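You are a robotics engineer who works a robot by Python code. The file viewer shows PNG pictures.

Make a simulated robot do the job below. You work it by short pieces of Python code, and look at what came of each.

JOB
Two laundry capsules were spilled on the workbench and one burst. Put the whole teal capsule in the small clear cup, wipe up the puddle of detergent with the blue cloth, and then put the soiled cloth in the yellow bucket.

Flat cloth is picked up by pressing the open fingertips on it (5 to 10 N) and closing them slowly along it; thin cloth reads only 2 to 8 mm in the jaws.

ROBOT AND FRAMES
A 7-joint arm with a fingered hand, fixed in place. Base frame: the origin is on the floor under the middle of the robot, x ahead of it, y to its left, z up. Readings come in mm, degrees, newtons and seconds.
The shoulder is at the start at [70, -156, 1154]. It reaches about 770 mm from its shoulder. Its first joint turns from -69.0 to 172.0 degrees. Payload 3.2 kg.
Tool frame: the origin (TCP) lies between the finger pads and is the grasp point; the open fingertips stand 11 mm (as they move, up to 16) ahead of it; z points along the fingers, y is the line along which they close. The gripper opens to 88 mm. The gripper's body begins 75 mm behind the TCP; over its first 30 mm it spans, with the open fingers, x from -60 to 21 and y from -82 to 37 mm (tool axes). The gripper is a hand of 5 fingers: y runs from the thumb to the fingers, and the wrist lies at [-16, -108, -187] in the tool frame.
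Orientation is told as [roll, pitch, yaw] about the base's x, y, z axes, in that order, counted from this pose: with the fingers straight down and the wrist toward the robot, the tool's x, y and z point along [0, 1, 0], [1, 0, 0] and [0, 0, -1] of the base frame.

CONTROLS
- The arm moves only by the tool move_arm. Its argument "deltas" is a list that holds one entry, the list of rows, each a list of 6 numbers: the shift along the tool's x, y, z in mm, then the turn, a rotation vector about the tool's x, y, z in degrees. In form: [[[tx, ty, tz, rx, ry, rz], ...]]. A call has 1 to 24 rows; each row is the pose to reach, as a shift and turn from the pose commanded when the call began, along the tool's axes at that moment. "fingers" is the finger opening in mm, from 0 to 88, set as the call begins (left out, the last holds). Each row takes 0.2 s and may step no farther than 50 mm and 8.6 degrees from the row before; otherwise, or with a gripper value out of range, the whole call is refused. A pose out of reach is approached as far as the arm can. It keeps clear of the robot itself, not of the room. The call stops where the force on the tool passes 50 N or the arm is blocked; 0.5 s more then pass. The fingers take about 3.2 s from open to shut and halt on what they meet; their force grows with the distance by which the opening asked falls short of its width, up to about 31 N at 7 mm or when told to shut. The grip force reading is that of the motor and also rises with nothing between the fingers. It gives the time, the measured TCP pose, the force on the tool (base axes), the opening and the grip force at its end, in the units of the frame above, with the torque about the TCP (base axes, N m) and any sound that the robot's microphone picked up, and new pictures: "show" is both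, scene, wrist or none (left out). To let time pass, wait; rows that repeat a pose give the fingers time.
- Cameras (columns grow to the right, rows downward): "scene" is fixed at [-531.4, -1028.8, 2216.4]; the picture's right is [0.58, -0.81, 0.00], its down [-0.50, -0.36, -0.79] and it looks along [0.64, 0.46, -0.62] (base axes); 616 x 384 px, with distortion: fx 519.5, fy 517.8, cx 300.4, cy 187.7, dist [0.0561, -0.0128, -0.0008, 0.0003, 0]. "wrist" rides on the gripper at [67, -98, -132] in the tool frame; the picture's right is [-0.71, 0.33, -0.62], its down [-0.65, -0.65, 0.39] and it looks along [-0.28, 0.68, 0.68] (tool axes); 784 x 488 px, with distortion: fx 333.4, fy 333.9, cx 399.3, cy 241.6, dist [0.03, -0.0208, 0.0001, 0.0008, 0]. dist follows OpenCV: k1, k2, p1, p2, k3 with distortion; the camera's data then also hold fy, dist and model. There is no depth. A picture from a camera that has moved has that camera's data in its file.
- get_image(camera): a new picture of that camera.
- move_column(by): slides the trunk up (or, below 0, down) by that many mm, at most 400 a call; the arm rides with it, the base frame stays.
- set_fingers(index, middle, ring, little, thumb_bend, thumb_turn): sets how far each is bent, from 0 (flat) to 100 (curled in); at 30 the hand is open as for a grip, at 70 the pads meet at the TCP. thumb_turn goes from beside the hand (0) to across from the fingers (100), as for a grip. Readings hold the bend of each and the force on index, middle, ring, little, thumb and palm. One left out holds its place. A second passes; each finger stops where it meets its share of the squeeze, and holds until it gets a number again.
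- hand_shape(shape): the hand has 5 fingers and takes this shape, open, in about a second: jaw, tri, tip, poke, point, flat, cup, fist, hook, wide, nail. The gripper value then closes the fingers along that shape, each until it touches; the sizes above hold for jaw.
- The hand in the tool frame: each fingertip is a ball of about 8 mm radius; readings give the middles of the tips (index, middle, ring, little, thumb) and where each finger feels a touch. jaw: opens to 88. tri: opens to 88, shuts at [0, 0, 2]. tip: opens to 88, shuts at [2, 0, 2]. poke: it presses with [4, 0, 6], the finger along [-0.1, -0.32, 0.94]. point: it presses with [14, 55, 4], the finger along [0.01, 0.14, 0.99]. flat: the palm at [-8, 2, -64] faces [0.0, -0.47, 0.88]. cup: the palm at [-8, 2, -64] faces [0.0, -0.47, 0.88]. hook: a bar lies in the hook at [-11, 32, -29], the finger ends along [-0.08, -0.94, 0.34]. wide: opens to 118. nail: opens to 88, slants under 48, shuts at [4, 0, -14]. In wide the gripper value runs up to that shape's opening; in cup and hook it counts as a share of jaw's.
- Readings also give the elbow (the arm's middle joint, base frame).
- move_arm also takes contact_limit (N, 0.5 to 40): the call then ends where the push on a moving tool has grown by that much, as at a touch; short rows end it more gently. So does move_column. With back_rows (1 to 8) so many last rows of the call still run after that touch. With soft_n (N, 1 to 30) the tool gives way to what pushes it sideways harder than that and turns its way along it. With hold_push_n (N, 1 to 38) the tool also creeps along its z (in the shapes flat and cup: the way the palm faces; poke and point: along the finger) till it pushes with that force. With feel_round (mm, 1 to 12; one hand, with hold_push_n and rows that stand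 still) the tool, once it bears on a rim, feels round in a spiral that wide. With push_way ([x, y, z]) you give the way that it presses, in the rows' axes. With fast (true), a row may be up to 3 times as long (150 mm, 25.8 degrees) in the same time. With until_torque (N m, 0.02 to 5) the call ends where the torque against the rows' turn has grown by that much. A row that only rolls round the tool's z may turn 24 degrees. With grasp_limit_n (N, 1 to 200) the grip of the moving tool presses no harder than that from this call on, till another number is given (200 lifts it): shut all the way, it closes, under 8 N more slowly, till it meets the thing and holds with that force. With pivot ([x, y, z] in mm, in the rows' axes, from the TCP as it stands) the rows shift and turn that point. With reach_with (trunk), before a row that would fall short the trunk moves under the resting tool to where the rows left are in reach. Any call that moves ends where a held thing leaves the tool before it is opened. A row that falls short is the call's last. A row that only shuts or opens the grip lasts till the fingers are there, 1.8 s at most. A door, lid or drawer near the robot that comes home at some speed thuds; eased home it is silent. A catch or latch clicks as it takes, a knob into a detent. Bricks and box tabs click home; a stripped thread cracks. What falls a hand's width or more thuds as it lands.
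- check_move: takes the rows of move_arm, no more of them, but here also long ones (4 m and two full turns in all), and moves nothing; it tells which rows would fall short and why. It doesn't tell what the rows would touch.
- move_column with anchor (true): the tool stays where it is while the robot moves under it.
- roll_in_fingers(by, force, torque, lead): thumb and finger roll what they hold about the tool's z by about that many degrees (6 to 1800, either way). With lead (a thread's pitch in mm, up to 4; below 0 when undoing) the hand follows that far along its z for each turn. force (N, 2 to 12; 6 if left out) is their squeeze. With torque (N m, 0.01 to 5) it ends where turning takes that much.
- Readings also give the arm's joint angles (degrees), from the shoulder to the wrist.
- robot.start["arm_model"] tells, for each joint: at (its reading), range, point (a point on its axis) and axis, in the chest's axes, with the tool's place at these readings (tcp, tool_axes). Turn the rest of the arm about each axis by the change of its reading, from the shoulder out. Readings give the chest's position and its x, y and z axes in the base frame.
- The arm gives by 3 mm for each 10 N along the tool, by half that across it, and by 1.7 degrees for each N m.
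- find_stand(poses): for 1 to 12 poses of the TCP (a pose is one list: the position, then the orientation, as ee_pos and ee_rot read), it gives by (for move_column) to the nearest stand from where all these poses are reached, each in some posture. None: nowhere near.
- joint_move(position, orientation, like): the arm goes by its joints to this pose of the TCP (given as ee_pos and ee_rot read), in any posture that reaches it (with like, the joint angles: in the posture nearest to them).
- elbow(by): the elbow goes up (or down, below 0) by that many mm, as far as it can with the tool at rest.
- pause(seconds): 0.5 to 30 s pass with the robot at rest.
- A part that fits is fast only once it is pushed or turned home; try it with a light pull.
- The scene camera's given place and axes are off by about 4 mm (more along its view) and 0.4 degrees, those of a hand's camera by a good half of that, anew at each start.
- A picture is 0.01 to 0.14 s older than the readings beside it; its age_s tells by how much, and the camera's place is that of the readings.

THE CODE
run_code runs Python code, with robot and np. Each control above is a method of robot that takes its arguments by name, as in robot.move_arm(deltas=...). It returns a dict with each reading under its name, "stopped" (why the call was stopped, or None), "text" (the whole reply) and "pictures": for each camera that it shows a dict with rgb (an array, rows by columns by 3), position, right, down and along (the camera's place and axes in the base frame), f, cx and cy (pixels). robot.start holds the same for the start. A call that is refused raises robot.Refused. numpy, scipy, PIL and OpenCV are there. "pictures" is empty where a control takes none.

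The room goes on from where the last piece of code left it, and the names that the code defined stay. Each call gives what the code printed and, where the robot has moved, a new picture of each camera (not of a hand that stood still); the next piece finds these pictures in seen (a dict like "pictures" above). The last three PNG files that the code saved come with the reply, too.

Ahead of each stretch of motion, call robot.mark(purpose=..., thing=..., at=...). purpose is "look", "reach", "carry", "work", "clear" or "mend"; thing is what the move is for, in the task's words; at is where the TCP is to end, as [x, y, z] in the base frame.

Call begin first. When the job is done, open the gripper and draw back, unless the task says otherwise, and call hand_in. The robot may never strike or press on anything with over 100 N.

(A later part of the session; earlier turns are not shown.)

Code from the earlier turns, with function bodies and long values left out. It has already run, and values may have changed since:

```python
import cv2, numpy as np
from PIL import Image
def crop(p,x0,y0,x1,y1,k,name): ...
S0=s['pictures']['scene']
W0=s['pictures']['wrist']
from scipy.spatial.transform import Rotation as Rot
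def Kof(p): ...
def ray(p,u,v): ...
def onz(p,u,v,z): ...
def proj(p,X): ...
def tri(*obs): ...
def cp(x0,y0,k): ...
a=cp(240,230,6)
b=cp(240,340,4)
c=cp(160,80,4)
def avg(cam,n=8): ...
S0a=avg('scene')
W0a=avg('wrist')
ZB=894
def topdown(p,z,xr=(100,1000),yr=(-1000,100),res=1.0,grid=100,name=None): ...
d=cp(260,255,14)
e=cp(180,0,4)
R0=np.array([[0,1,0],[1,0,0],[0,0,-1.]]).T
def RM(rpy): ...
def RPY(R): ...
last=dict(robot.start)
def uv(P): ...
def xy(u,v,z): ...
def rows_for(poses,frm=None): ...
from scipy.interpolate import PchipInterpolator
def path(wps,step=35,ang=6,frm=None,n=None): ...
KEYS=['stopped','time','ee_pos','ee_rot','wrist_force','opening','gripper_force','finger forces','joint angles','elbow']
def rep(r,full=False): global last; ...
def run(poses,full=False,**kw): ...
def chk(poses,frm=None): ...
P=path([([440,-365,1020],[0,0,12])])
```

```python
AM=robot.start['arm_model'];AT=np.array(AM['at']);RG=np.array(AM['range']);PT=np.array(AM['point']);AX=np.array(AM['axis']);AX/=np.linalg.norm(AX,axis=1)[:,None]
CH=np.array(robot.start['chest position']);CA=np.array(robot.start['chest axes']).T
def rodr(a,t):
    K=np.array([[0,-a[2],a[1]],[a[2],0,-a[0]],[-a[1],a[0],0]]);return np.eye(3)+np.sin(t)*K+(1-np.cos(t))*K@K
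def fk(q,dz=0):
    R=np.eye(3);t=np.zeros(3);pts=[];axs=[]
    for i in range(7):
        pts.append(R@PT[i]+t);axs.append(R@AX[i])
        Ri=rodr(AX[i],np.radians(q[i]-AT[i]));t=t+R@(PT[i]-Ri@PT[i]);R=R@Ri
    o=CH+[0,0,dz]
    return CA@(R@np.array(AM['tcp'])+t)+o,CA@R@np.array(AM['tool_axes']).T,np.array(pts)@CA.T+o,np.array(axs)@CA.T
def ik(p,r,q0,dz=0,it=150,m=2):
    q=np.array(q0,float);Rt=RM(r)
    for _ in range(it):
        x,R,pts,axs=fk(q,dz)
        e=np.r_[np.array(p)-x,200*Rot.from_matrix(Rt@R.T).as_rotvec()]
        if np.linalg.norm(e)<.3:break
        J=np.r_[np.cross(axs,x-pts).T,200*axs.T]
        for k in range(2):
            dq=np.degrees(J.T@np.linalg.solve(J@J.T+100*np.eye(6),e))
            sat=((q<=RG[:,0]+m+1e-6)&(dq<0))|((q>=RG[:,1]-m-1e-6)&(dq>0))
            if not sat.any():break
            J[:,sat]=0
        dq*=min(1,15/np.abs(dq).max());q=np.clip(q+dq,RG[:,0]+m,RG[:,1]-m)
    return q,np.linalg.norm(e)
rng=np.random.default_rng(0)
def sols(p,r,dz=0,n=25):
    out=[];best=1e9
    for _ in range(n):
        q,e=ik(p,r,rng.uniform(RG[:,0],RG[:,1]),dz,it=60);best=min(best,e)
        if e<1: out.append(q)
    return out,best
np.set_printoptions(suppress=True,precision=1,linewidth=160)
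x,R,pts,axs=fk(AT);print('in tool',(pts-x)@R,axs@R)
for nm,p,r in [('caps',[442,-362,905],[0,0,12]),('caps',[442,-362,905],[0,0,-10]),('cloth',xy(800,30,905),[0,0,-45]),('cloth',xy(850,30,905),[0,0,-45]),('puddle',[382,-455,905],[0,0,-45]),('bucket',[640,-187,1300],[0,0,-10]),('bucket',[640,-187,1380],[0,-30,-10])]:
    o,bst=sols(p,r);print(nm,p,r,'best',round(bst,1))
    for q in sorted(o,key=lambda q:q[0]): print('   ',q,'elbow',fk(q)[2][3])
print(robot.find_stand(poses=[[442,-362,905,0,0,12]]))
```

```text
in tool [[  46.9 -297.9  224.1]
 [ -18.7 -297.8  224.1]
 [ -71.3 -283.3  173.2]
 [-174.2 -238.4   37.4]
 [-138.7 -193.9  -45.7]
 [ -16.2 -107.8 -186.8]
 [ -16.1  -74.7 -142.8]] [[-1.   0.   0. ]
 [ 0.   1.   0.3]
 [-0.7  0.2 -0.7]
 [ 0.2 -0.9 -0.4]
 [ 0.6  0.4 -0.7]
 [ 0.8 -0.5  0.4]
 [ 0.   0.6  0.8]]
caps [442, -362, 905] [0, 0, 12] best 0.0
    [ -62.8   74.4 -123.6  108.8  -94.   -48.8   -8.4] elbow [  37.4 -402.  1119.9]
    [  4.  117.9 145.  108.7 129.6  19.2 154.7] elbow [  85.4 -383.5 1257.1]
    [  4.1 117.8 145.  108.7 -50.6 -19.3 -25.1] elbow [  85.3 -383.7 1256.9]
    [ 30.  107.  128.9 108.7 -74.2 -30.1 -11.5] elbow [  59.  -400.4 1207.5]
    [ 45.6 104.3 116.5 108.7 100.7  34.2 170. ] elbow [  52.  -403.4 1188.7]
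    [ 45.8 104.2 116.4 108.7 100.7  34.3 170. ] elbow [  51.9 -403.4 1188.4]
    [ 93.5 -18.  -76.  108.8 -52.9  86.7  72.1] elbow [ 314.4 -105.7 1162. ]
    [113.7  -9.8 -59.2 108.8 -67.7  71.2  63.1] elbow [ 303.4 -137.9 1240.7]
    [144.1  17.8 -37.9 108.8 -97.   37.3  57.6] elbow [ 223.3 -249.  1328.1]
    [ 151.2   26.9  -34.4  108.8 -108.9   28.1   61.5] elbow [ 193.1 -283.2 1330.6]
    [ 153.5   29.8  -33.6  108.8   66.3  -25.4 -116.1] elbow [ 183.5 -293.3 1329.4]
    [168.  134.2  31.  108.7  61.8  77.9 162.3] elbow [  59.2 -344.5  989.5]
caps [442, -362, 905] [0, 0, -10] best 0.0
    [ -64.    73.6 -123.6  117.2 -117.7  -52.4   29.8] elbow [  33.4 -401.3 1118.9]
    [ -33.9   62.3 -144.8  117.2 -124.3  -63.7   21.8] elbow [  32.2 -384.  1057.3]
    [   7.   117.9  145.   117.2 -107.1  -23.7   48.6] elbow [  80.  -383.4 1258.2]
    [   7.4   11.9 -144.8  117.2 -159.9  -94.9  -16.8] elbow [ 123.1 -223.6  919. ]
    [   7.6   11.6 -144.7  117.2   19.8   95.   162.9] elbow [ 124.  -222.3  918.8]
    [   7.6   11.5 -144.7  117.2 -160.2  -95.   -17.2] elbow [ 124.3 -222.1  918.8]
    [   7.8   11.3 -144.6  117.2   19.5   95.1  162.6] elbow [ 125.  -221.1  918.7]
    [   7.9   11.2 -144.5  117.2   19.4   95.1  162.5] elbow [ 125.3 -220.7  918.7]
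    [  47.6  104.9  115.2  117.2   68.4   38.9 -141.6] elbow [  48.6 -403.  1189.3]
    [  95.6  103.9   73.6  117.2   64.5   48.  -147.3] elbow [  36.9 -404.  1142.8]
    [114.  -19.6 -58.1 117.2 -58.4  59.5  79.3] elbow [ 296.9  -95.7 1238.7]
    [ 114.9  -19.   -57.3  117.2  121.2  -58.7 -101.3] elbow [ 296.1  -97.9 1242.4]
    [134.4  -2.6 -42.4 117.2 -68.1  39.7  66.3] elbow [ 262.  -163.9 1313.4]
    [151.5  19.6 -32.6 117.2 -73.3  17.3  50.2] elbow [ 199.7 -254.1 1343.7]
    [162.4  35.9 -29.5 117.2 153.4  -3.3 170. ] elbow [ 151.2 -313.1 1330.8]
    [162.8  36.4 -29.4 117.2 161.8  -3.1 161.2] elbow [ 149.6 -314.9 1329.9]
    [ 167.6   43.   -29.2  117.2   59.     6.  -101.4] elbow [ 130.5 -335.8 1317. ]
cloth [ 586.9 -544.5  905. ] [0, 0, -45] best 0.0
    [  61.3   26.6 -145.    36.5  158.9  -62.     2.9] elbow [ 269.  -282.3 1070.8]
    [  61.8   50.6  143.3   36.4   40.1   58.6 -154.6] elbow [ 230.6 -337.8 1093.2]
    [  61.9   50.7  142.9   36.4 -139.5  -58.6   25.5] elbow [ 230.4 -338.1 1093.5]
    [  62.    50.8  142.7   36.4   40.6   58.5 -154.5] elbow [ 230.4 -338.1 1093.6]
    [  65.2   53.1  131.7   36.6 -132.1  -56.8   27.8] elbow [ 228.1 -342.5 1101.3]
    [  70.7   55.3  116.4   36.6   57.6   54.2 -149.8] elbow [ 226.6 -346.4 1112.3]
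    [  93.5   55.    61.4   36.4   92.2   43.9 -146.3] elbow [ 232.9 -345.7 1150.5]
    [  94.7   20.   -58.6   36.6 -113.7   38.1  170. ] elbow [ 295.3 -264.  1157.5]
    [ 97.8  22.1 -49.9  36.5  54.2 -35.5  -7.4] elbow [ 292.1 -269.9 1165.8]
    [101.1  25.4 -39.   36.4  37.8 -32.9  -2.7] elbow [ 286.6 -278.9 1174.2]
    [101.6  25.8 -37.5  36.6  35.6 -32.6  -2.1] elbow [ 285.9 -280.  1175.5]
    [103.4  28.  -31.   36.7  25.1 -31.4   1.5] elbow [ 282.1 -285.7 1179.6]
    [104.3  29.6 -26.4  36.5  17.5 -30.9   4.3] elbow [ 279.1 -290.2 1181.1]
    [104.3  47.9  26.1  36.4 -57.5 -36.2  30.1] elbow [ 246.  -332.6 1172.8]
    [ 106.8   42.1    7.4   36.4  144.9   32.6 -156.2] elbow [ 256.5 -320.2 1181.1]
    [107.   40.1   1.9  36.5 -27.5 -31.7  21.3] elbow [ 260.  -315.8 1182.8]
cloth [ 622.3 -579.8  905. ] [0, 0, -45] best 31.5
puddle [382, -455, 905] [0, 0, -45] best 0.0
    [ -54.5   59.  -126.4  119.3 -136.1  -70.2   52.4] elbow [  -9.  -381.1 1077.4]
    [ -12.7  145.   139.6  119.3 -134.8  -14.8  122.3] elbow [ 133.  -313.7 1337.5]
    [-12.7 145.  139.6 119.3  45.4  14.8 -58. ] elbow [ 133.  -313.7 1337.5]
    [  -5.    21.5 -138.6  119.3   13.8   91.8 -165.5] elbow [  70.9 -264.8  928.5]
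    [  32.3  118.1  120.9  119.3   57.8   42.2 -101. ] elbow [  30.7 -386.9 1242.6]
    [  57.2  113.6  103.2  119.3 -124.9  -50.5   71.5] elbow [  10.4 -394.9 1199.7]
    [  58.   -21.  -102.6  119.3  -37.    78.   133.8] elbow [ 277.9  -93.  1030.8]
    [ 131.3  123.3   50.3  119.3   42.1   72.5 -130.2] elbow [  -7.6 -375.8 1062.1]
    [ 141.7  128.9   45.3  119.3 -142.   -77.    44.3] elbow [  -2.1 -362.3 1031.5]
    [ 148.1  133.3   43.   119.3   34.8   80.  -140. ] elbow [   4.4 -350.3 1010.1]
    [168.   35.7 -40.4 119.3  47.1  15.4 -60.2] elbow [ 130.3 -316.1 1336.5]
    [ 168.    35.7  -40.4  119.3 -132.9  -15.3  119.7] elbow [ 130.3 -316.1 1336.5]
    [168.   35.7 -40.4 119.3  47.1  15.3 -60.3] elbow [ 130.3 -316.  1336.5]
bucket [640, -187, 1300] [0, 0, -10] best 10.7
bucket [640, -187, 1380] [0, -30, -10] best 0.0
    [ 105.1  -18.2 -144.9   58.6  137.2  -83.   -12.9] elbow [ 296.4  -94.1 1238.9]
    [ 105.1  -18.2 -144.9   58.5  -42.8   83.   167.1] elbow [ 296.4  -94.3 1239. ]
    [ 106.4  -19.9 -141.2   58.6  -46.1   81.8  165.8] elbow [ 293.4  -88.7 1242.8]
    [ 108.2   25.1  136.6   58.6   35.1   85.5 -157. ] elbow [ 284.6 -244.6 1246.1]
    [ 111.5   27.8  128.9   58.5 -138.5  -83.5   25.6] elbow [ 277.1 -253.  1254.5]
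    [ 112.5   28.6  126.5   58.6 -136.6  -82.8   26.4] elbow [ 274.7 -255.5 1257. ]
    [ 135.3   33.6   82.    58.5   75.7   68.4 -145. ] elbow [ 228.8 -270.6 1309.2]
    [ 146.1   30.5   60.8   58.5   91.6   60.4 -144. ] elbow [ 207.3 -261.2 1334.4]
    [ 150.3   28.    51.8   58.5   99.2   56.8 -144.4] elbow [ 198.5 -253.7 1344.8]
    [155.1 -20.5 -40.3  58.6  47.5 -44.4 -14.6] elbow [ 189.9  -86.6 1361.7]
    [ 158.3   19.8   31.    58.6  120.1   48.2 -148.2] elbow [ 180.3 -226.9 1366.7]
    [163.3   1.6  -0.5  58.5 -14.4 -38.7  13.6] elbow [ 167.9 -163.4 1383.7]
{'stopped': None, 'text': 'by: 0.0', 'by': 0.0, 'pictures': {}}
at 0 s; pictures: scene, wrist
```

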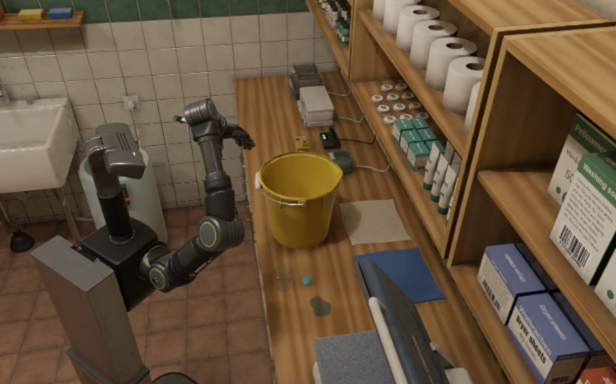

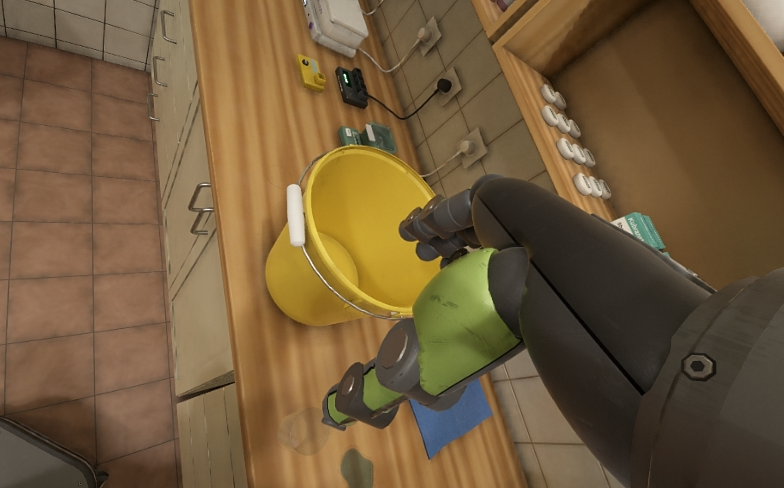

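```python
for yaw in (-10,-5,0,4,8):
    P=path([([440,-365,1020],[0,0,yaw]),([442,-362,905],[0,0,yaw])],step=40)
    P+= [([442,-362,950],[0,0,yaw]),([430,-350,990],[0,0,yaw]),([387,-307,990],[0,0,yaw]),([387,-307,965],[0,0,yaw])]
    print(yaw,len(P),robot.check_move(deltas=[rows_for(P)])['text'].split('\n')[0])
BK=np.array([645,-187.])
for like in ([160,40,-10,105,66,-10,-116],[153.5,29.8,-33.6,108.8,66.3,-25.4,-116.1],[130,75,40,108,-80,-40,-20]):
    q1,e_=ik([440,-365,1010],[0,0,12],like);print('target',q1,e_)
    for s_ in np.linspace(0,1,11):
        x,R,pts,_=fk(AT+(q1-AT)*s_);print('   ',x,RPY(R),'elbow',pts[3],'d bucket',round(np.linalg.norm(x[:2]-BK)))
for u in (790,800,810,820):
  for v in (-30,0,30):
    print(u,v,robot.find_stand(poses=[[*map(float,xy(u,v,905)),0,0,-45]])['text'],robot.check_move(deltas=[rows_for([(xy(600,v,1100),[0,0,-45]),(xy(u,v,905),[0,0,-45])])])['text'].split('\n')[0][:150])
```

```text
-10 20 every row is in reach
-5 20 every row is in reach
0 20 every row is in reach
4 20 would fall short: row 11, 12, 13 (row 11: joint 7 at its end (1 is at the shoulder); short by 24.0 mm and 1.0 degrees; another posture of the arm reaches the last pose; with reach_with the robot looks for a place from which the rows are in reach)
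8 20 would fall short: row 9, 10, 11, 12, 13, 14, 15, 16, 17, 18, 19 (row 9: joint 7 at its end (1 is at the shoulder); short by 13.0 mm and 1.0 degrees; another posture of the arm reaches the last pose; with reach_with the robot looks for a place from which the rows are in reach)
target [163.8  14.6 -40.5 109.4  52.6 -38.  -94.2] 0.0031690718752604118
    [ 367.4 -137.7 1378. ] [-0.  0. -0.] elbow [ 129.  -311.8 1340.6] d bucket 282
    [ 445.1 -137.3 1351.4] [-0.7 -6.7 -7.3] elbow [ 136.2 -302.6 1345.5] d bucket 206
    [ 512.2 -149.8 1320.6] [ -2.2 -13.9 -11.4] elbow [ 142.7 -294.  1349.4] d bucket 138
    [ 565.7 -170.2 1286.6] [ -4.8 -20.6 -12. ] elbow [ 148.2 -286.  1352.7] d bucket 81
    [ 603.8 -194.9 1248.8] [ -8.3 -25.5  -9.2] elbow [ 152.8 -278.6 1355.6] d bucket 42
    [ 625.1 -221.8 1206.7] [-12.1 -27.6  -3.8] elbow [ 156.2 -271.6 1358.2] d bucket 40
    [ 627.8 -250.7 1160.4] [-14.9 -26.5   2.3] elbow [ 158.4 -264.9 1360.9] d bucket 66
    [ 610.4 -281.4 1112.4] [-15.4 -22.4   7.5] elbow [ 159.5 -258.3 1363.8] d bucket 101
    [ 571.9 -312.9 1067.6] [-12.9 -16.1  11. ] elbow [ 159.4 -251.6 1367. ] d bucket 146
    [ 513.8 -342.3 1031.6] [-7.6 -8.4 12.4] elbow [ 158.3 -244.4 1370.5] d bucket 203
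    [ 440. -365. 1010.] [ 0. -0. 12.] elbow [ 156.2 -236.7 1374.3] d bucket 271
target [160.6  11.1 -42.3 109.4  58.7 -41.2 -97.7] 0.018963005239840965
    [ 367.4 -137.7 1378. ] [-0.  0. -0.] elbow [ 129.  -311.8 1340.6] d bucket 282
    [ 446.1 -133.8 1348. ] [-0.8 -6.2 -6.6] elbow [ 137.6 -301.4 1345.9] d bucket 206
    [ 513.9 -143.5 1312.7] [ -2.6 -12.7 -10.2] elbow [ 145.4 -291.6 1350.1] d bucket 138
    [ 567.7 -162.2 1273.6] [ -5.4 -18.7 -10.4] elbow [ 152.3 -282.3 1353.5] d bucket 81
    [ 605.4 -186.5 1231.2] [ -8.8 -23.1  -7.6] elbow [ 158.1 -273.6 1356.3] d bucket 40
    [ 625.6 -214.5 1185.9] [-12.3 -24.8  -2.6] elbow [ 162.8 -265.3 1358.8] d bucket 34
    [ 626.7 -245.2 1138.8] [-14.7 -23.7   3.1] elbow [ 166.3 -257.2 1361.3] d bucket 61
    [ 607.5 -278.1 1092.9] [-14.8 -19.8   8. ] elbow [ 168.6 -249.2 1363.9] d bucket 98
    [ 568.2 -311.4 1052.7] [-12.3 -14.1  11.1] elbow [ 169.7 -241.  1366.8] d bucket 146
    [ 510.9 -341.9 1023.6] [-7.2 -7.2 12.4] elbow [ 169.8 -232.3 1370. ] d bucket 205
    [ 440. -365. 1010.] [-0.  0. 12.] elbow [ 168.9 -223.  1373.5] d bucket 272
target [146.8 108.8  51.5 109.4 -95.4 -73.9  -7.1] 0.19157480511340905
    [ 367.4 -137.7 1378. ] [-0.  0. -0.] elbow [ 129.  -311.8 1340.6] d bucket 282
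    [ 458.1 -192.4 1416.6] [ 14.3 -21.1 -20.3] elbow [ 130.1 -332.8 1320.4] d bucket 187
    [ 512.5 -255.9 1468.8] [ 33.7 -38.5 -40.5] elbow [ 129.2 -351.7 1298.2] d bucket 149
    [ 531.1 -301.6 1516.5] [ 57.1 -52.4 -60.4] elbow [ 126.4 -368.  1274.3] d bucket 162
    [ 529.3 -314.5 1540.7] [ 81.2 -64.  -77.4] elbow [ 121.4 -381.7 1249.1] d bucket 172
    [ 524.8 -298.  1525.8] [ 98.3 -75.6 -85.7] elbow [ 114.4 -392.4 1223. ] d bucket 164
    [ 526.7 -270.4 1465. ] [ 36.2 -85.1 -15. ] elbow [ 105.4 -400.1 1196.5] d bucket 145
    [ 530.9 -254.5 1363.6] [ -9.8 -69.9  37.4] elbow [  94.4 -404.7 1170. ] d bucket 133
    [ 524.8 -265.7 1238.5] [ -4.6 -48.2  34.5] elbow [  81.6 -405.9 1144. ] d bucket 144
    [ 496.1 -306.1 1113.2] [  0.3 -24.1  25.7] elbow [  67.3 -403.9 1118.7] d bucket 191
    [ 439.9 -365.  1010.1] [-0. -0. 12.] elbow [  51.7 -398.6 1094.7] d bucket 272
790 -30 by: -100.0 every row is in reach
790 0 by: -100.0 every row is in reach
790 30 by: None every row is in reach
800 -30 by: None every row is in reach
800 0 by: None every row is in reach
800 30 by: None every row is in reach
810 -30 by: None every row is in reach
810 0 by: None every row is in reach
810 30 by: None every row is in reach
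820 -30 by: None every row is in reach
820 0 by: None would fall short: row 2 (row 2: the arm is stretched; short by 5.0 mm and 0.0 degrees; the last pose is in reach with the trunk moved by -50.0 mm; wit
820 30 by: None would fall short: row 2 (row 2: the arm is stretched; short by 8.0 mm and 0.0 degrees; no clear posture reaches the last pose from here; it does with
at 0 s; pictures: scene, wrist
```

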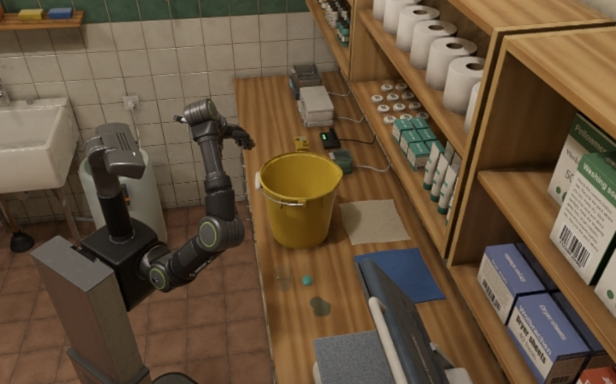

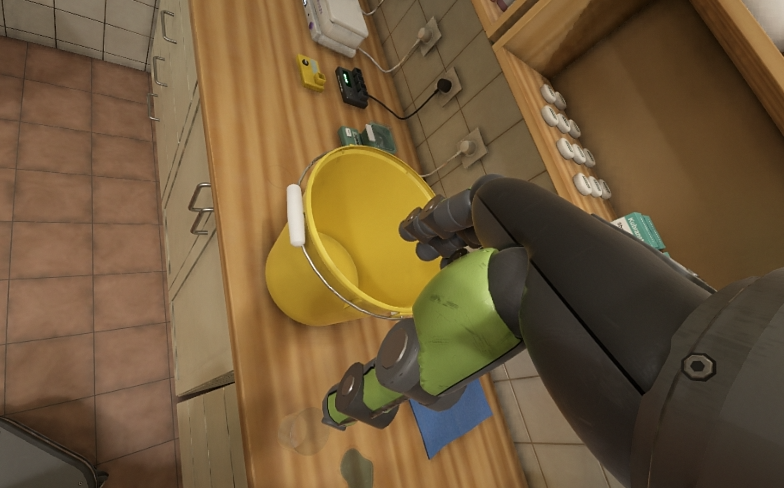

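```python
for dz in (0,-80,-120):
  for yaw in (0,8,15):
    for z in (1010,905):
      out=[]
      for q0 in ([160,70,30,110,90,40,-160],[130,90,50,110,80,45,-160],[95,104,74,112,75,48,-160]):
        q,e_=ik([442,-362,z],[0,0,yaw],q0,dz);out.append((q.round().tolist(),round(e_),round(fk(q,dz)[2][3][2])))
      print(dz,yaw,z,out)
```

```text
0 0 1010 [([139.0, 108.0, 57.0, 115.0, 77.0, 72.0, -170.0], 0, 1104), ([136.0, 107.0, 60.0, 115.0, 78.0, 71.0, -170.0], 0, 1108), ([103.0, 104.0, 87.0, 115.0, 84.0, 63.0, -169.0], 0, 1145)]
0 0 905 [([135.0, 112.0, 43.0, 114.0, 68.0, 56.0, -170.0], 0, 1087), ([127.0, 109.0, 49.0, 114.0, 70.0, 53.0, -169.0], 0, 1102), ([95.0, 104.0, 74.0, 114.0, 76.0, 45.0, -165.0], 0, 1143)]
0 8 1010 [([65.0, 106.0, 118.0, 116.0, 90.0, 55.0, -170.0], 20, 1185), ([65.0, 106.0, 118.0, 116.0, 90.0, 55.0, -170.0], 20, 1185), ([65.0, 106.0, 118.0, 116.0, 90.0, 55.0, -170.0], 20, 1185)]
0 8 905 [([25.0, 109.0, 133.0, 114.0, 90.0, 27.0, -170.0], 11, 1219), ([25.0, 109.0, 133.0, 114.0, 90.0, 27.0, -170.0], 11, 1219), ([25.0, 109.0, 133.0, 114.0, 90.0, 27.0, -170.0], 11, 1219)]
0 15 1010 [([46.0, 109.0, 134.0, 118.0, 92.0, 50.0, -170.0], 41, 1211), ([61.0, 105.0, 122.0, 118.0, 87.0, 54.0, -170.0], 41, 1187), ([61.0, 105.0, 122.0, 118.0, 87.0, 54.0, -170.0], 41, 1187)]
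0 15 905 [([18.0, 109.0, 137.0, 115.0, 86.0, 25.0, -170.0], 39, 1222), ([17.0, 110.0, 138.0, 115.0, 86.0, 25.0, -170.0], 42, 1223), ([16.0, 110.0, 138.0, 115.0, 86.0, 24.0, -170.0], 46, 1223)]
-80 0 1010 [([166.0, 103.0, 45.0, 110.0, 80.0, 87.0, -170.0], 0, 1032), ([142.0, 100.0, 66.0, 110.0, 84.0, 82.0, -169.0], 0, 1053), ([108.0, 99.0, 96.0, 110.0, 89.0, 77.0, -169.0], 0, 1073)]
-80 0 905 [([135.0, 109.0, 56.0, 115.0, 76.0, 68.0, -170.0], 0, 1021), ([134.0, 109.0, 57.0, 115.0, 76.0, 67.0, -170.0], 0, 1024), ([101.0, 105.0, 84.0, 115.0, 82.0, 59.0, -168.0], 0, 1064)]
-80 8 1010 [([168.0, 102.0, 43.0, 110.0, 81.0, 87.0, -170.0], 24, 1039), ([97.0, 99.0, 106.0, 111.0, 90.0, 76.0, -170.0], 22, 1080), ([97.0, 99.0, 106.0, 111.0, 90.0, 76.0, -170.0], 22, 1080)]
-80 8 905 [([56.0, 108.0, 122.0, 116.0, 90.0, 48.0, -170.0], 19, 1116), ([56.0, 108.0, 122.0, 116.0, 90.0, 48.0, -170.0], 19, 1116), ([56.0, 108.0, 122.0, 116.0, 90.0, 48.0, -170.0], 19, 1116)]
-80 15 1010 [([168.0, 100.0, 42.0, 111.0, 83.0, 86.0, -170.0], 45, 1045), ([93.0, 98.0, 110.0, 112.0, 90.0, 75.0, -170.0], 44, 1083), ([93.0, 98.0, 110.0, 112.0, 90.0, 75.0, -170.0], 44, 1083)]
-80 15 905 [([51.0, 107.0, 126.0, 118.0, 87.0, 47.0, -170.0], 39, 1118), ([36.0, 111.0, 137.0, 118.0, 92.0, 42.0, -170.0], 39, 1145), ([50.0, 107.0, 127.0, 118.0, 87.0, 47.0, -170.0], 40, 1119)]
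-120 0 1010 [([168.0, 96.0, 47.0, 105.0, 85.0, 89.0, -170.0], 0, 1023), ([144.0, 95.0, 68.0, 105.0, 87.0, 86.0, -169.0], 0, 1032), ([110.0, 95.0, 101.0, 105.0, 90.0, 84.0, -169.0], 0, 1041)]
-120 0 905 [([141.0, 107.0, 57.0, 114.0, 78.0, 75.0, -170.0], 0, 986), ([137.0, 106.0, 61.0, 114.0, 79.0, 73.0, -170.0], 0, 991), ([104.0, 104.0, 89.0, 114.0, 85.0, 66.0, -169.0], 0, 1026)]
-120 8 1010 [([168.0, 96.0, 46.0, 106.0, 87.0, 88.0, -170.0], 23, 1025), ([119.0, 94.0, 92.0, 107.0, 90.0, 84.0, -170.0], 23, 1039), ([119.0, 94.0, 92.0, 107.0, 90.0, 84.0, -170.0], 23, 1039)]
-120 8 905 [([71.0, 105.0, 117.0, 115.0, 90.0, 59.0, -170.0], 21, 1059), ([71.0, 105.0, 117.0, 115.0, 90.0, 59.0, -170.0], 21, 1059), ([71.0, 105.0, 117.0, 115.0, 90.0, 59.0, -170.0], 21, 1059)]
-120 15 1010 [([168.0, 95.0, 46.0, 107.0, 88.0, 88.0, -170.0], 44, 1027), ([128.0, 94.0, 84.0, 108.0, 90.0, 85.0, -170.0], 44, 1038), ([128.0, 94.0, 84.0, 108.0, 90.0, 85.0, -170.0], 44, 1038)]
-120 15 905 [([53.0, 107.0, 132.0, 117.0, 92.0, 55.0, -170.0], 42, 1081), ([68.0, 104.0, 120.0, 117.0, 88.0, 59.0, -170.0], 42, 1060), ([68.0, 104.0, 120.0, 117.0, 88.0, 59.0, -170.0], 42, 1060)]
at 0 s; pictures: none, as the robot has not moved
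```

```python
robot.mark(purpose='reach',thing='whole teal capsule',at=[442,-362,906])
r=rep(robot.hand_shape(shape='tri'),True)
P=path([([440,-366,995],[0,0,-1])],step=40)
r=run(P,True,fingers=66)
```

```text
time: 0.9
ee_pos: [368.4, -139.3, 1377.6]
ee_rot: [0.1, 0.0, 0.0]
wrist_force: [0.5, -0.6, 0.4]
ft_torque: [-0.01, 0.02, 0.02]
opening: 88.0
gripper_force: 0.1
shape: tri
bend: [30.0, 30.0, 93.0, 92.0, 30.0, 98.0]
finger forces: [0.0, 0.0, 0.0, 0.1, 0.0, 0.0]
fingertips: [[10.0, 50.3, -0.6], [-9.6, 51.5, 2.3], [-27.7, -5.3, -43.3], [-41.9, -7.6, -46.8], [-0.4, -53.3, 1.6]]
joint angles: [164.1, 44.8, 77.4, 82.6, 114.3, 107.1, -141.4]
elbow: [127.9, -309.8, 1340.1]
trunk travel left (down, up): [-780.0, 60.0]
chest position: [-0.3, -2.1, 1153.6]
chest axes: [[1.0, 0.0, -0.0001], [0.0, 1.0, 0.0013], [0.0001, -0.0013, 1.0]]
time: 4.8
ee_pos: [440.1, -365.6, 998.1]
ee_rot: [0.0, -0.3, -0.9]
wrist_force: [-0.3, -0.2, -0.4]
ft_torque: [0.0, -0.01, 0.02]
opening: 67.6
gripper_force: 0.1
shape: tri
bend: [41.0, 40.0, 95.0, 96.0, 41.0, 99.0]
finger forces: [0.0, 0.1, 0.0, 0.1, 0.0, 0.0]
fingertips: [[9.2, 39.3, 1.3], [-10.3, 40.3, 4.0], [-28.3, -4.1, -47.8], [-42.4, -7.5, -52.9], [0.0, -40.7, 3.1]]
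joint angles: [135.7, 108.9, 57.9, 115.6, 75.8, 69.8, -169.2]
elbow: [39.4, -398.4, 1099.5]
joints allow a turn about the tool's z of: [340.0, 0.0]
trunk travel left (down, up): [-780.0, 60.0]
chest position: [0.1, -1.6, 1154.9]
chest axes: [[1.0, 0.0, -0.0001], [0.0, 1.0, 0.0019], [0.0001, -0.0019, 1.0]]
at 5 s; pictures: scene, wrist
```

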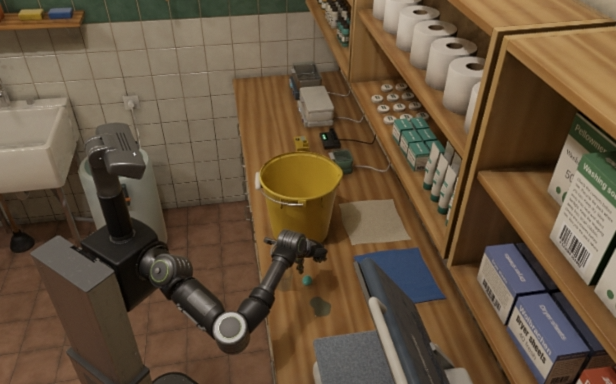

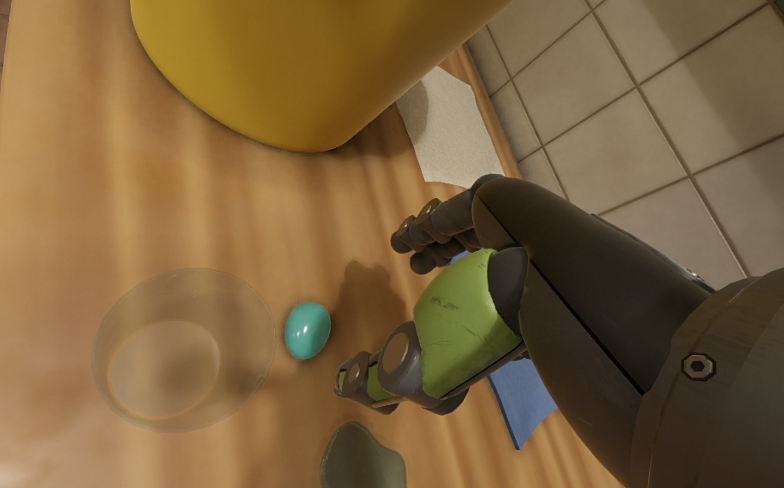

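```python
W1=avg('wrist');S1=avg('scene')
print({k:v for k,v in W1.items() if k!='rgb'})
crop(W1,70,240,430,488,4,'a.png')
crop(S1,250,215,350,325,10,'b.png')
topdown(W1,ZB,xr=(320,560),yr=(-520,-240),res=.25,grid=20,name='c.png')
def tealcont(p,box,k=6):
    x0,y0,x1,y1=box
    im=cv2.resize(p['rgb'][y0:y1,x0:x1].astype(np.float32),None,fx=k,fy=k,interpolation=cv2.INTER_CUBIC)
    f=(im[...,1]-im[...,0]);m=(f>0).astype(np.uint8)
    cs=max(cv2.findContours(m,cv2.RETR_EXTERNAL,cv2.CHAIN_APPROX_NONE)[0],key=len)[:,0]
    return (cs+.5)/k-.5+[x0,y0]
cw=tealcont(W1,(275,295,335,368));cs_=tealcont(S0a,(298,270,318,290))
ew=cv2.fitEllipse(cw.astype(np.float32));es=cv2.fitEllipse(cs_.astype(np.float32));print(ew,es)
print('capsule',tri((W1,*ew[0]),(S0,*es[0])))
print('cloth corner',tri((W1,518,450),(W0,*b(760,476))))
print('beige corner',tri((W1,425,181),(S0,*a(675,90))))
```

```text
{'position': array([ 344.6, -296.4, 1130.2]), 'right': array([ 0.3, -0.7,  0.6]), 'down': array([-0.7, -0.6, -0.4]), 'along': array([ 0.7, -0.3, -0.7]), 'f': 333.4, 'cx': 399.3, 'cy': 241.6, 'fy': 333.9, 'dist': array([ 0., -0.,  0.,  0.,  0.]), 'model': 'radial', 'age_s': 0.022}
((306.7210693359375, 329.7635803222656), (44.61245346069336, 58.763458251953125), 16.99498176574707) ((306.64068603515625, 279.9095458984375), (9.175775527954102, 10.010537147521973), 27.49353790283203)
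capsule (array([ 445.6, -359.6,  899.2]), [0.2, 0.2])
cloth corner (array([ 469.2, -597.4,  905.2]), [1.8, 1.8])
beige corner (array([ 685.6, -392.9,  896.5]), [3.1, 3.1])
at 5 s; pictures: a.png, b.png, c.png
```

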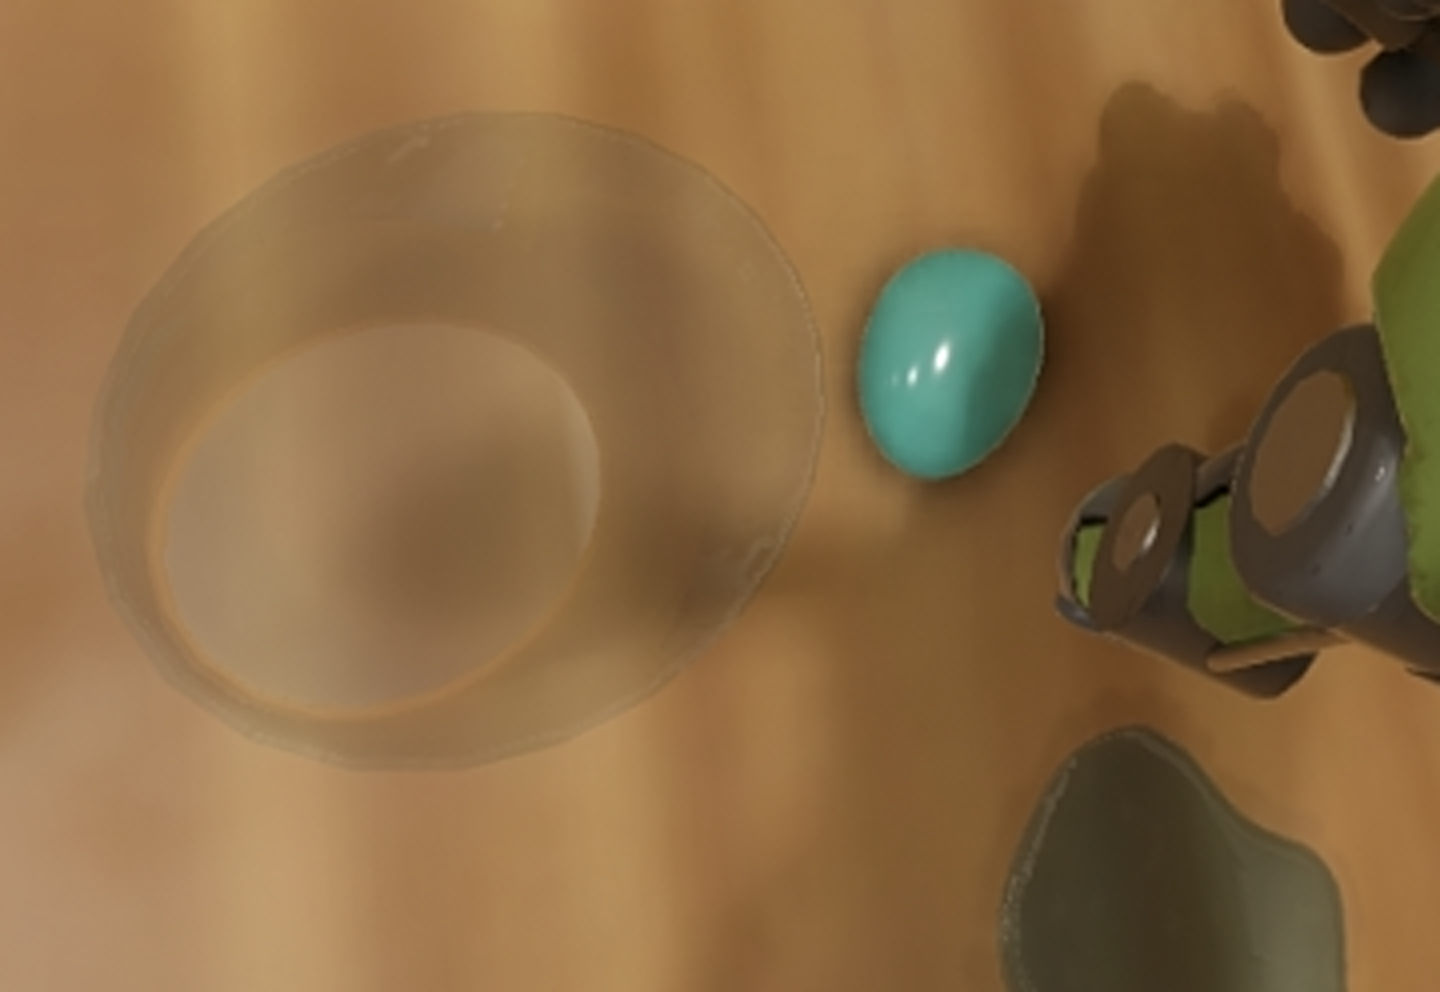

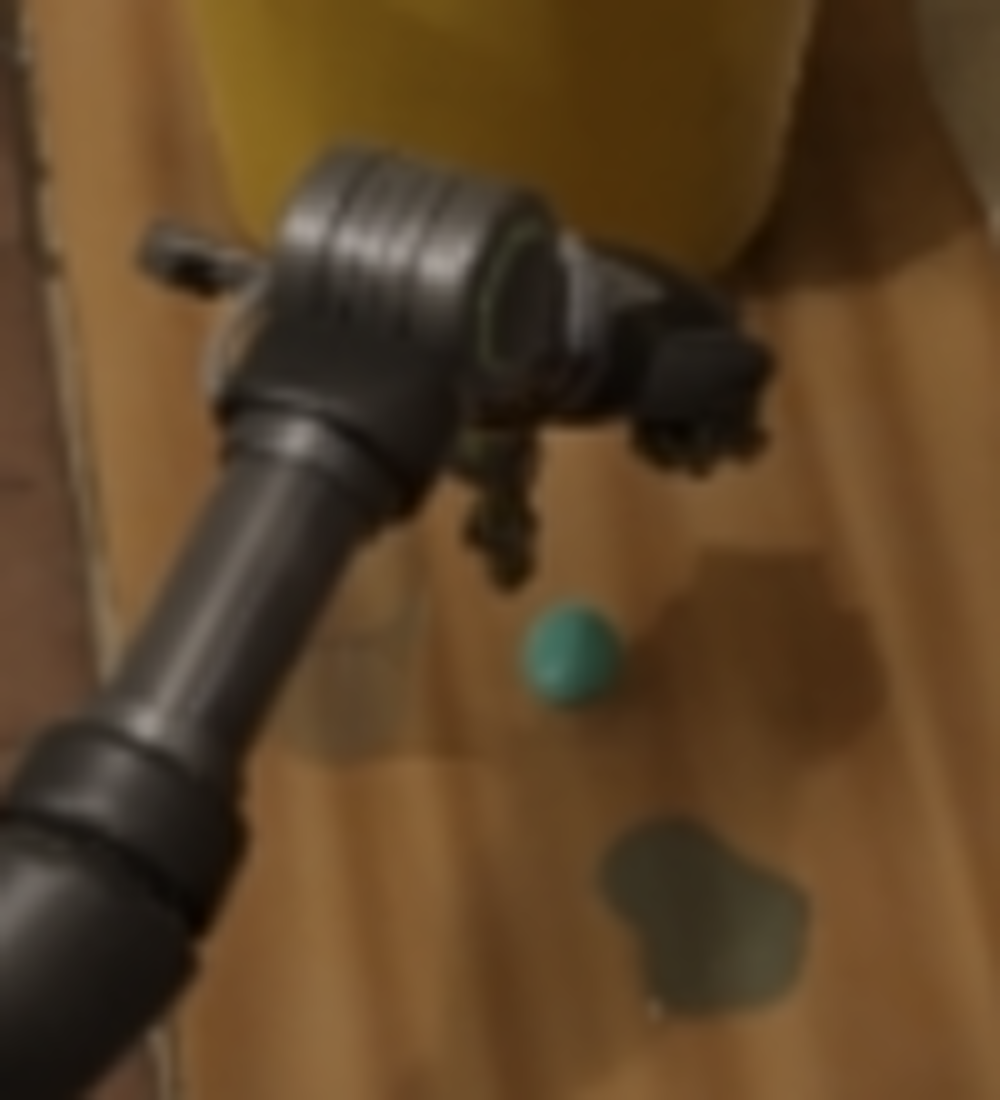

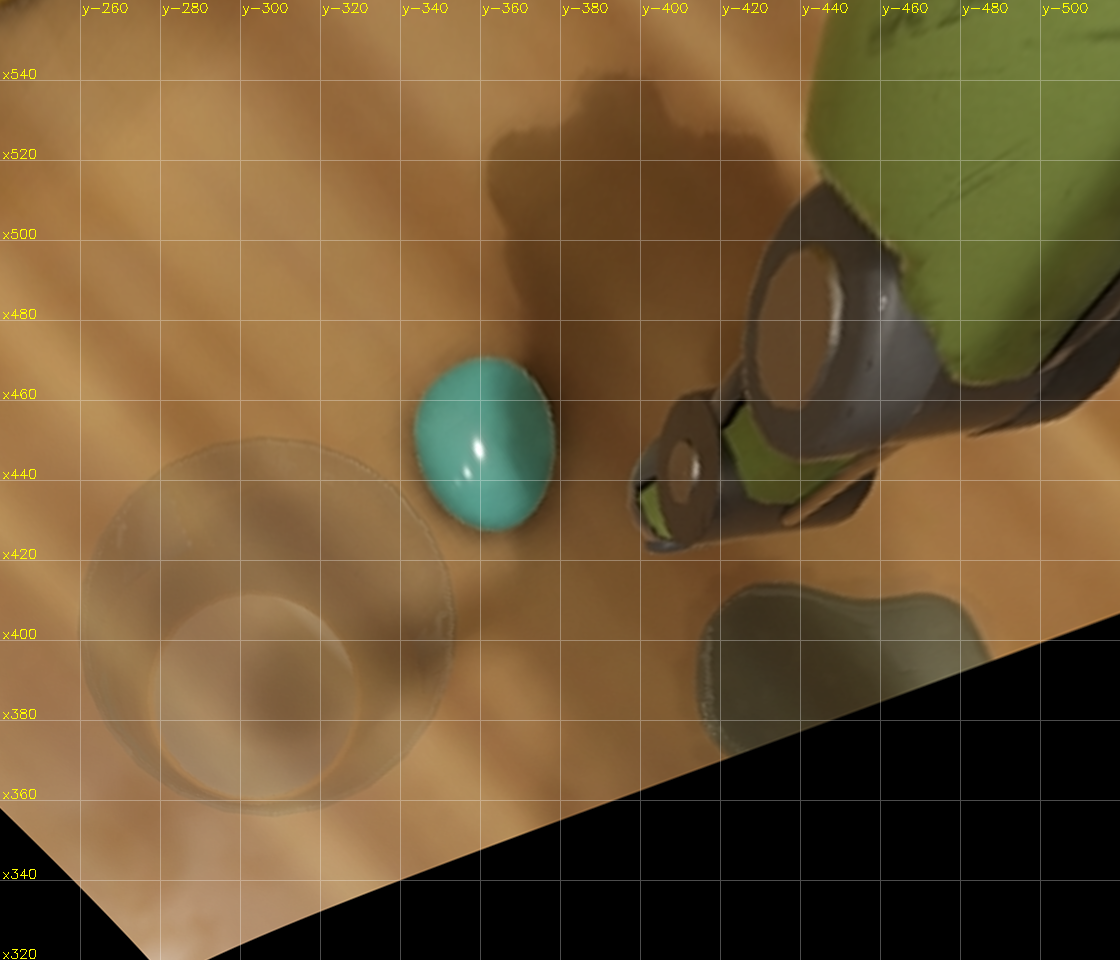

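```python
from scipy.optimize import least_squares
def rays(p,pts):
    n=cv2.undistortPoints(np.array(pts,float)[:,None],Kof(p),np.array(p['dist'],float))[:,0]
    d=n[:,:1]*p['right']+n[:,1:]*p['down']+p['along'];return d/np.linalg.norm(d,axis=1)[:,None]
dw=rays(W1,cw[::10]);ds=rays(S0,cs_[::4])
def res(x,zb):
    cx,cy,A,B,C,th,ox,oy,sc=x
    M=np.diag([1/A,1/B,1/C])@Rot.from_euler('z',-th,degrees=True).as_matrix()
    out=[]
    for p,D,off,s_,w in((W1,dw,[0,0,0],1,1),(S0,ds,[ox,oy,0],sc,.5)):
        o=M@(p['position']-np.array([cx,cy,zb+C])-off);d=D@M.T;d/=np.linalg.norm(d,axis=1)[:,None]
        out+=list((np.linalg.norm(np.cross(o,d),axis=1)-s_)*16*w)
    return out
for zb in (890,894,898):
    f=least_squares(res,[444,-359,20,16,13,0,0,0,1],args=(zb,));print(zb,f.x.round(2).tolist(),np.std(f.fun))
im=cv2.resize(W1['rgb'][170:440,300:540],None,fx=4,fy=4,interpolation=cv2.INTER_CUBIC)
Rt=RM(last['ee_rot'])
for t in [last['fingertips'][i] for i in (0,1,4)]:
    X=np.array(last['ee_pos'])+Rt@t;u,v=proj(W1,X)[0];rad=8*333/((X-W1['position'])@W1['along'])
    cv2.circle(im,(int((u-300+.5)*4),int((v-170+.5)*4)),int(rad*4),(255,0,0),1)
Image.fromarray(im).save('a.png')
g=cp(70,240,4)
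rim=[g(*q) for q in [(85,480),(130,330),(280,175),(490,112),(690,165),(800,290),(824,400),(760,590),(600,725),(400,770),(230,725),(120,620)]]
rim0=[b(*q) for q in [(201,385),(235,298),(295,271),(356,380),(325,440),(270,462),(220,437)]]
def fitc(P):
    A=np.c_[2*P[:,:2],np.ones(len(P))];s=np.linalg.lstsq(A,(P[:,:2]**2).sum(1),rcond=None)[0];return np.r_[s[:2],np.sqrt(s[2]+s[0]**2+s[1]**2)]
for z in (955,960,965,970):
    print(z,fitc(np.array([onz(W1,*q,z) for q in rim])),fitc(np.array([onz(W0,*q,z) for q in rim0])))
```

```text
890 [444.87, -358.57, 20.27, 15.96, 13.28, 17.35, -2.29, -2.99, 0.95] 0.26813294111065905
894 [443.2, -357.54, 19.93, 15.7, 13.06, 17.35, -3.42, -5.95, 0.96] 0.26856544623125017
898 [441.53, -356.5, 19.59, 15.43, 12.83, 17.36, -4.55, -8.9, 0.98] 0.269017434355568
955 [ 388.1 -304.1   34.9] [ 388.5 -309.    32.4]
960 [ 386.8 -303.9   33.9] [ 387.5 -306.9   32.1]
965 [ 385.6 -303.7   32.9] [ 386.4 -304.8   31.8]
970 [ 384.4 -303.4   31.9] [ 385.3 -302.6   31.5]
at 5 s; pictures: a.png
```

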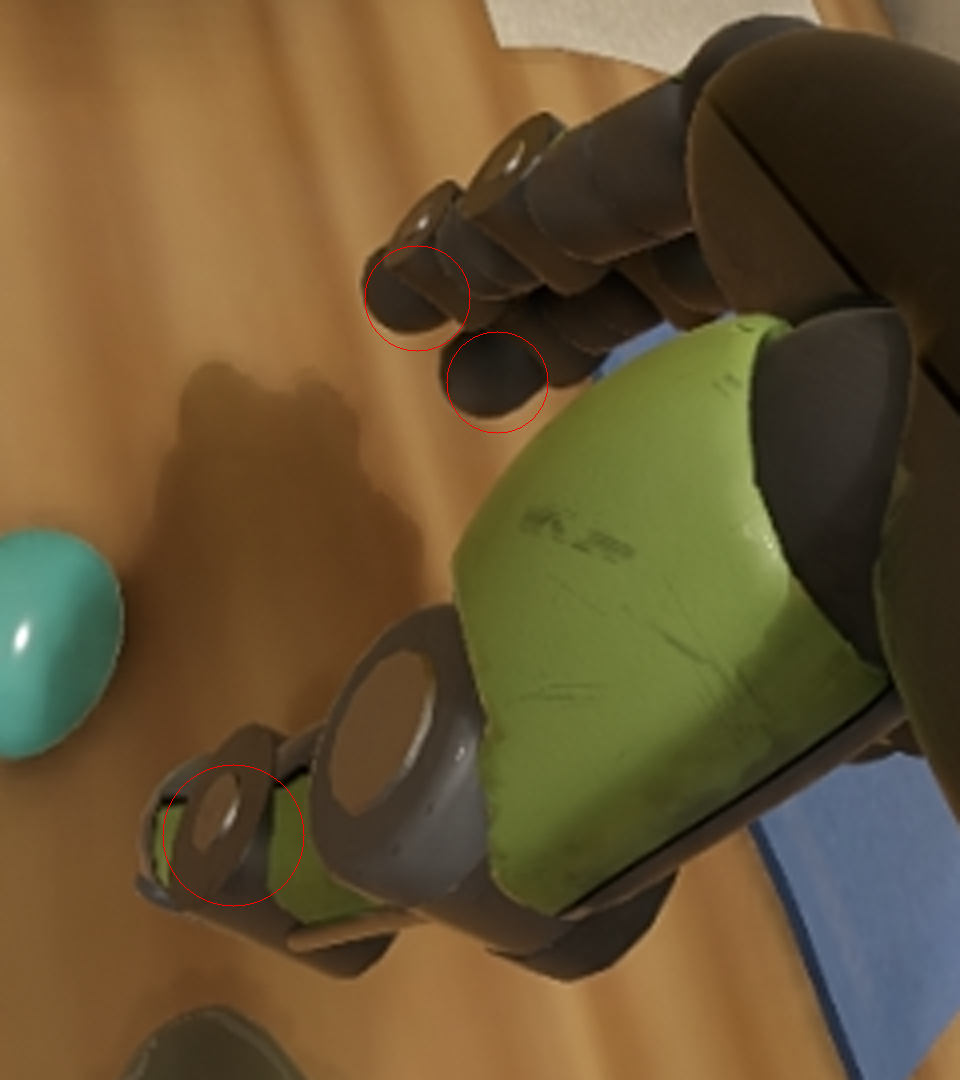

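```python
P=path([([443,-362,938],[0,0,-0.5])],step=18)
chk(P)
r=run(P,fingers=60)
W2=avg('wrist',4);S2=avg('scene',4)
crop(S2,250,225,350,325,10,'a.png')
crop(W2,100,180,520,488,3,'b.png')
```

```text
every row is in reach
fingertips at the last pose, as now bent (base frame): [[482.0, -353.0, 935.0], [482.0, -372.0, 932.0], [438.0, -389.0, 984.0], [435.0, -403.0, 989.0], [401.0, -361.0, 933.0]]
{'stopped': None, 'time': 6.4, 'ee_pos': [442.7, -360.7, 936.0], 'ee_rot': [-0.2, 0.2, -0.9], 'wrist_force': [-0.8, 0.6, -0.4], 'opening': 58.9, 'gripper_force': 0.2, 'finger forces': [0.0, 0.0, 0.1, 0.0, 0.0, 0.0], 'joint angles': [131.7, 110.2, 50.5, 115.6, 70.6, 60.0, -168.0], 'elbow': [33.2, -395.5, 1097.7]} []
at 6 s; pictures: scene, wrist, a.png, b.png
```

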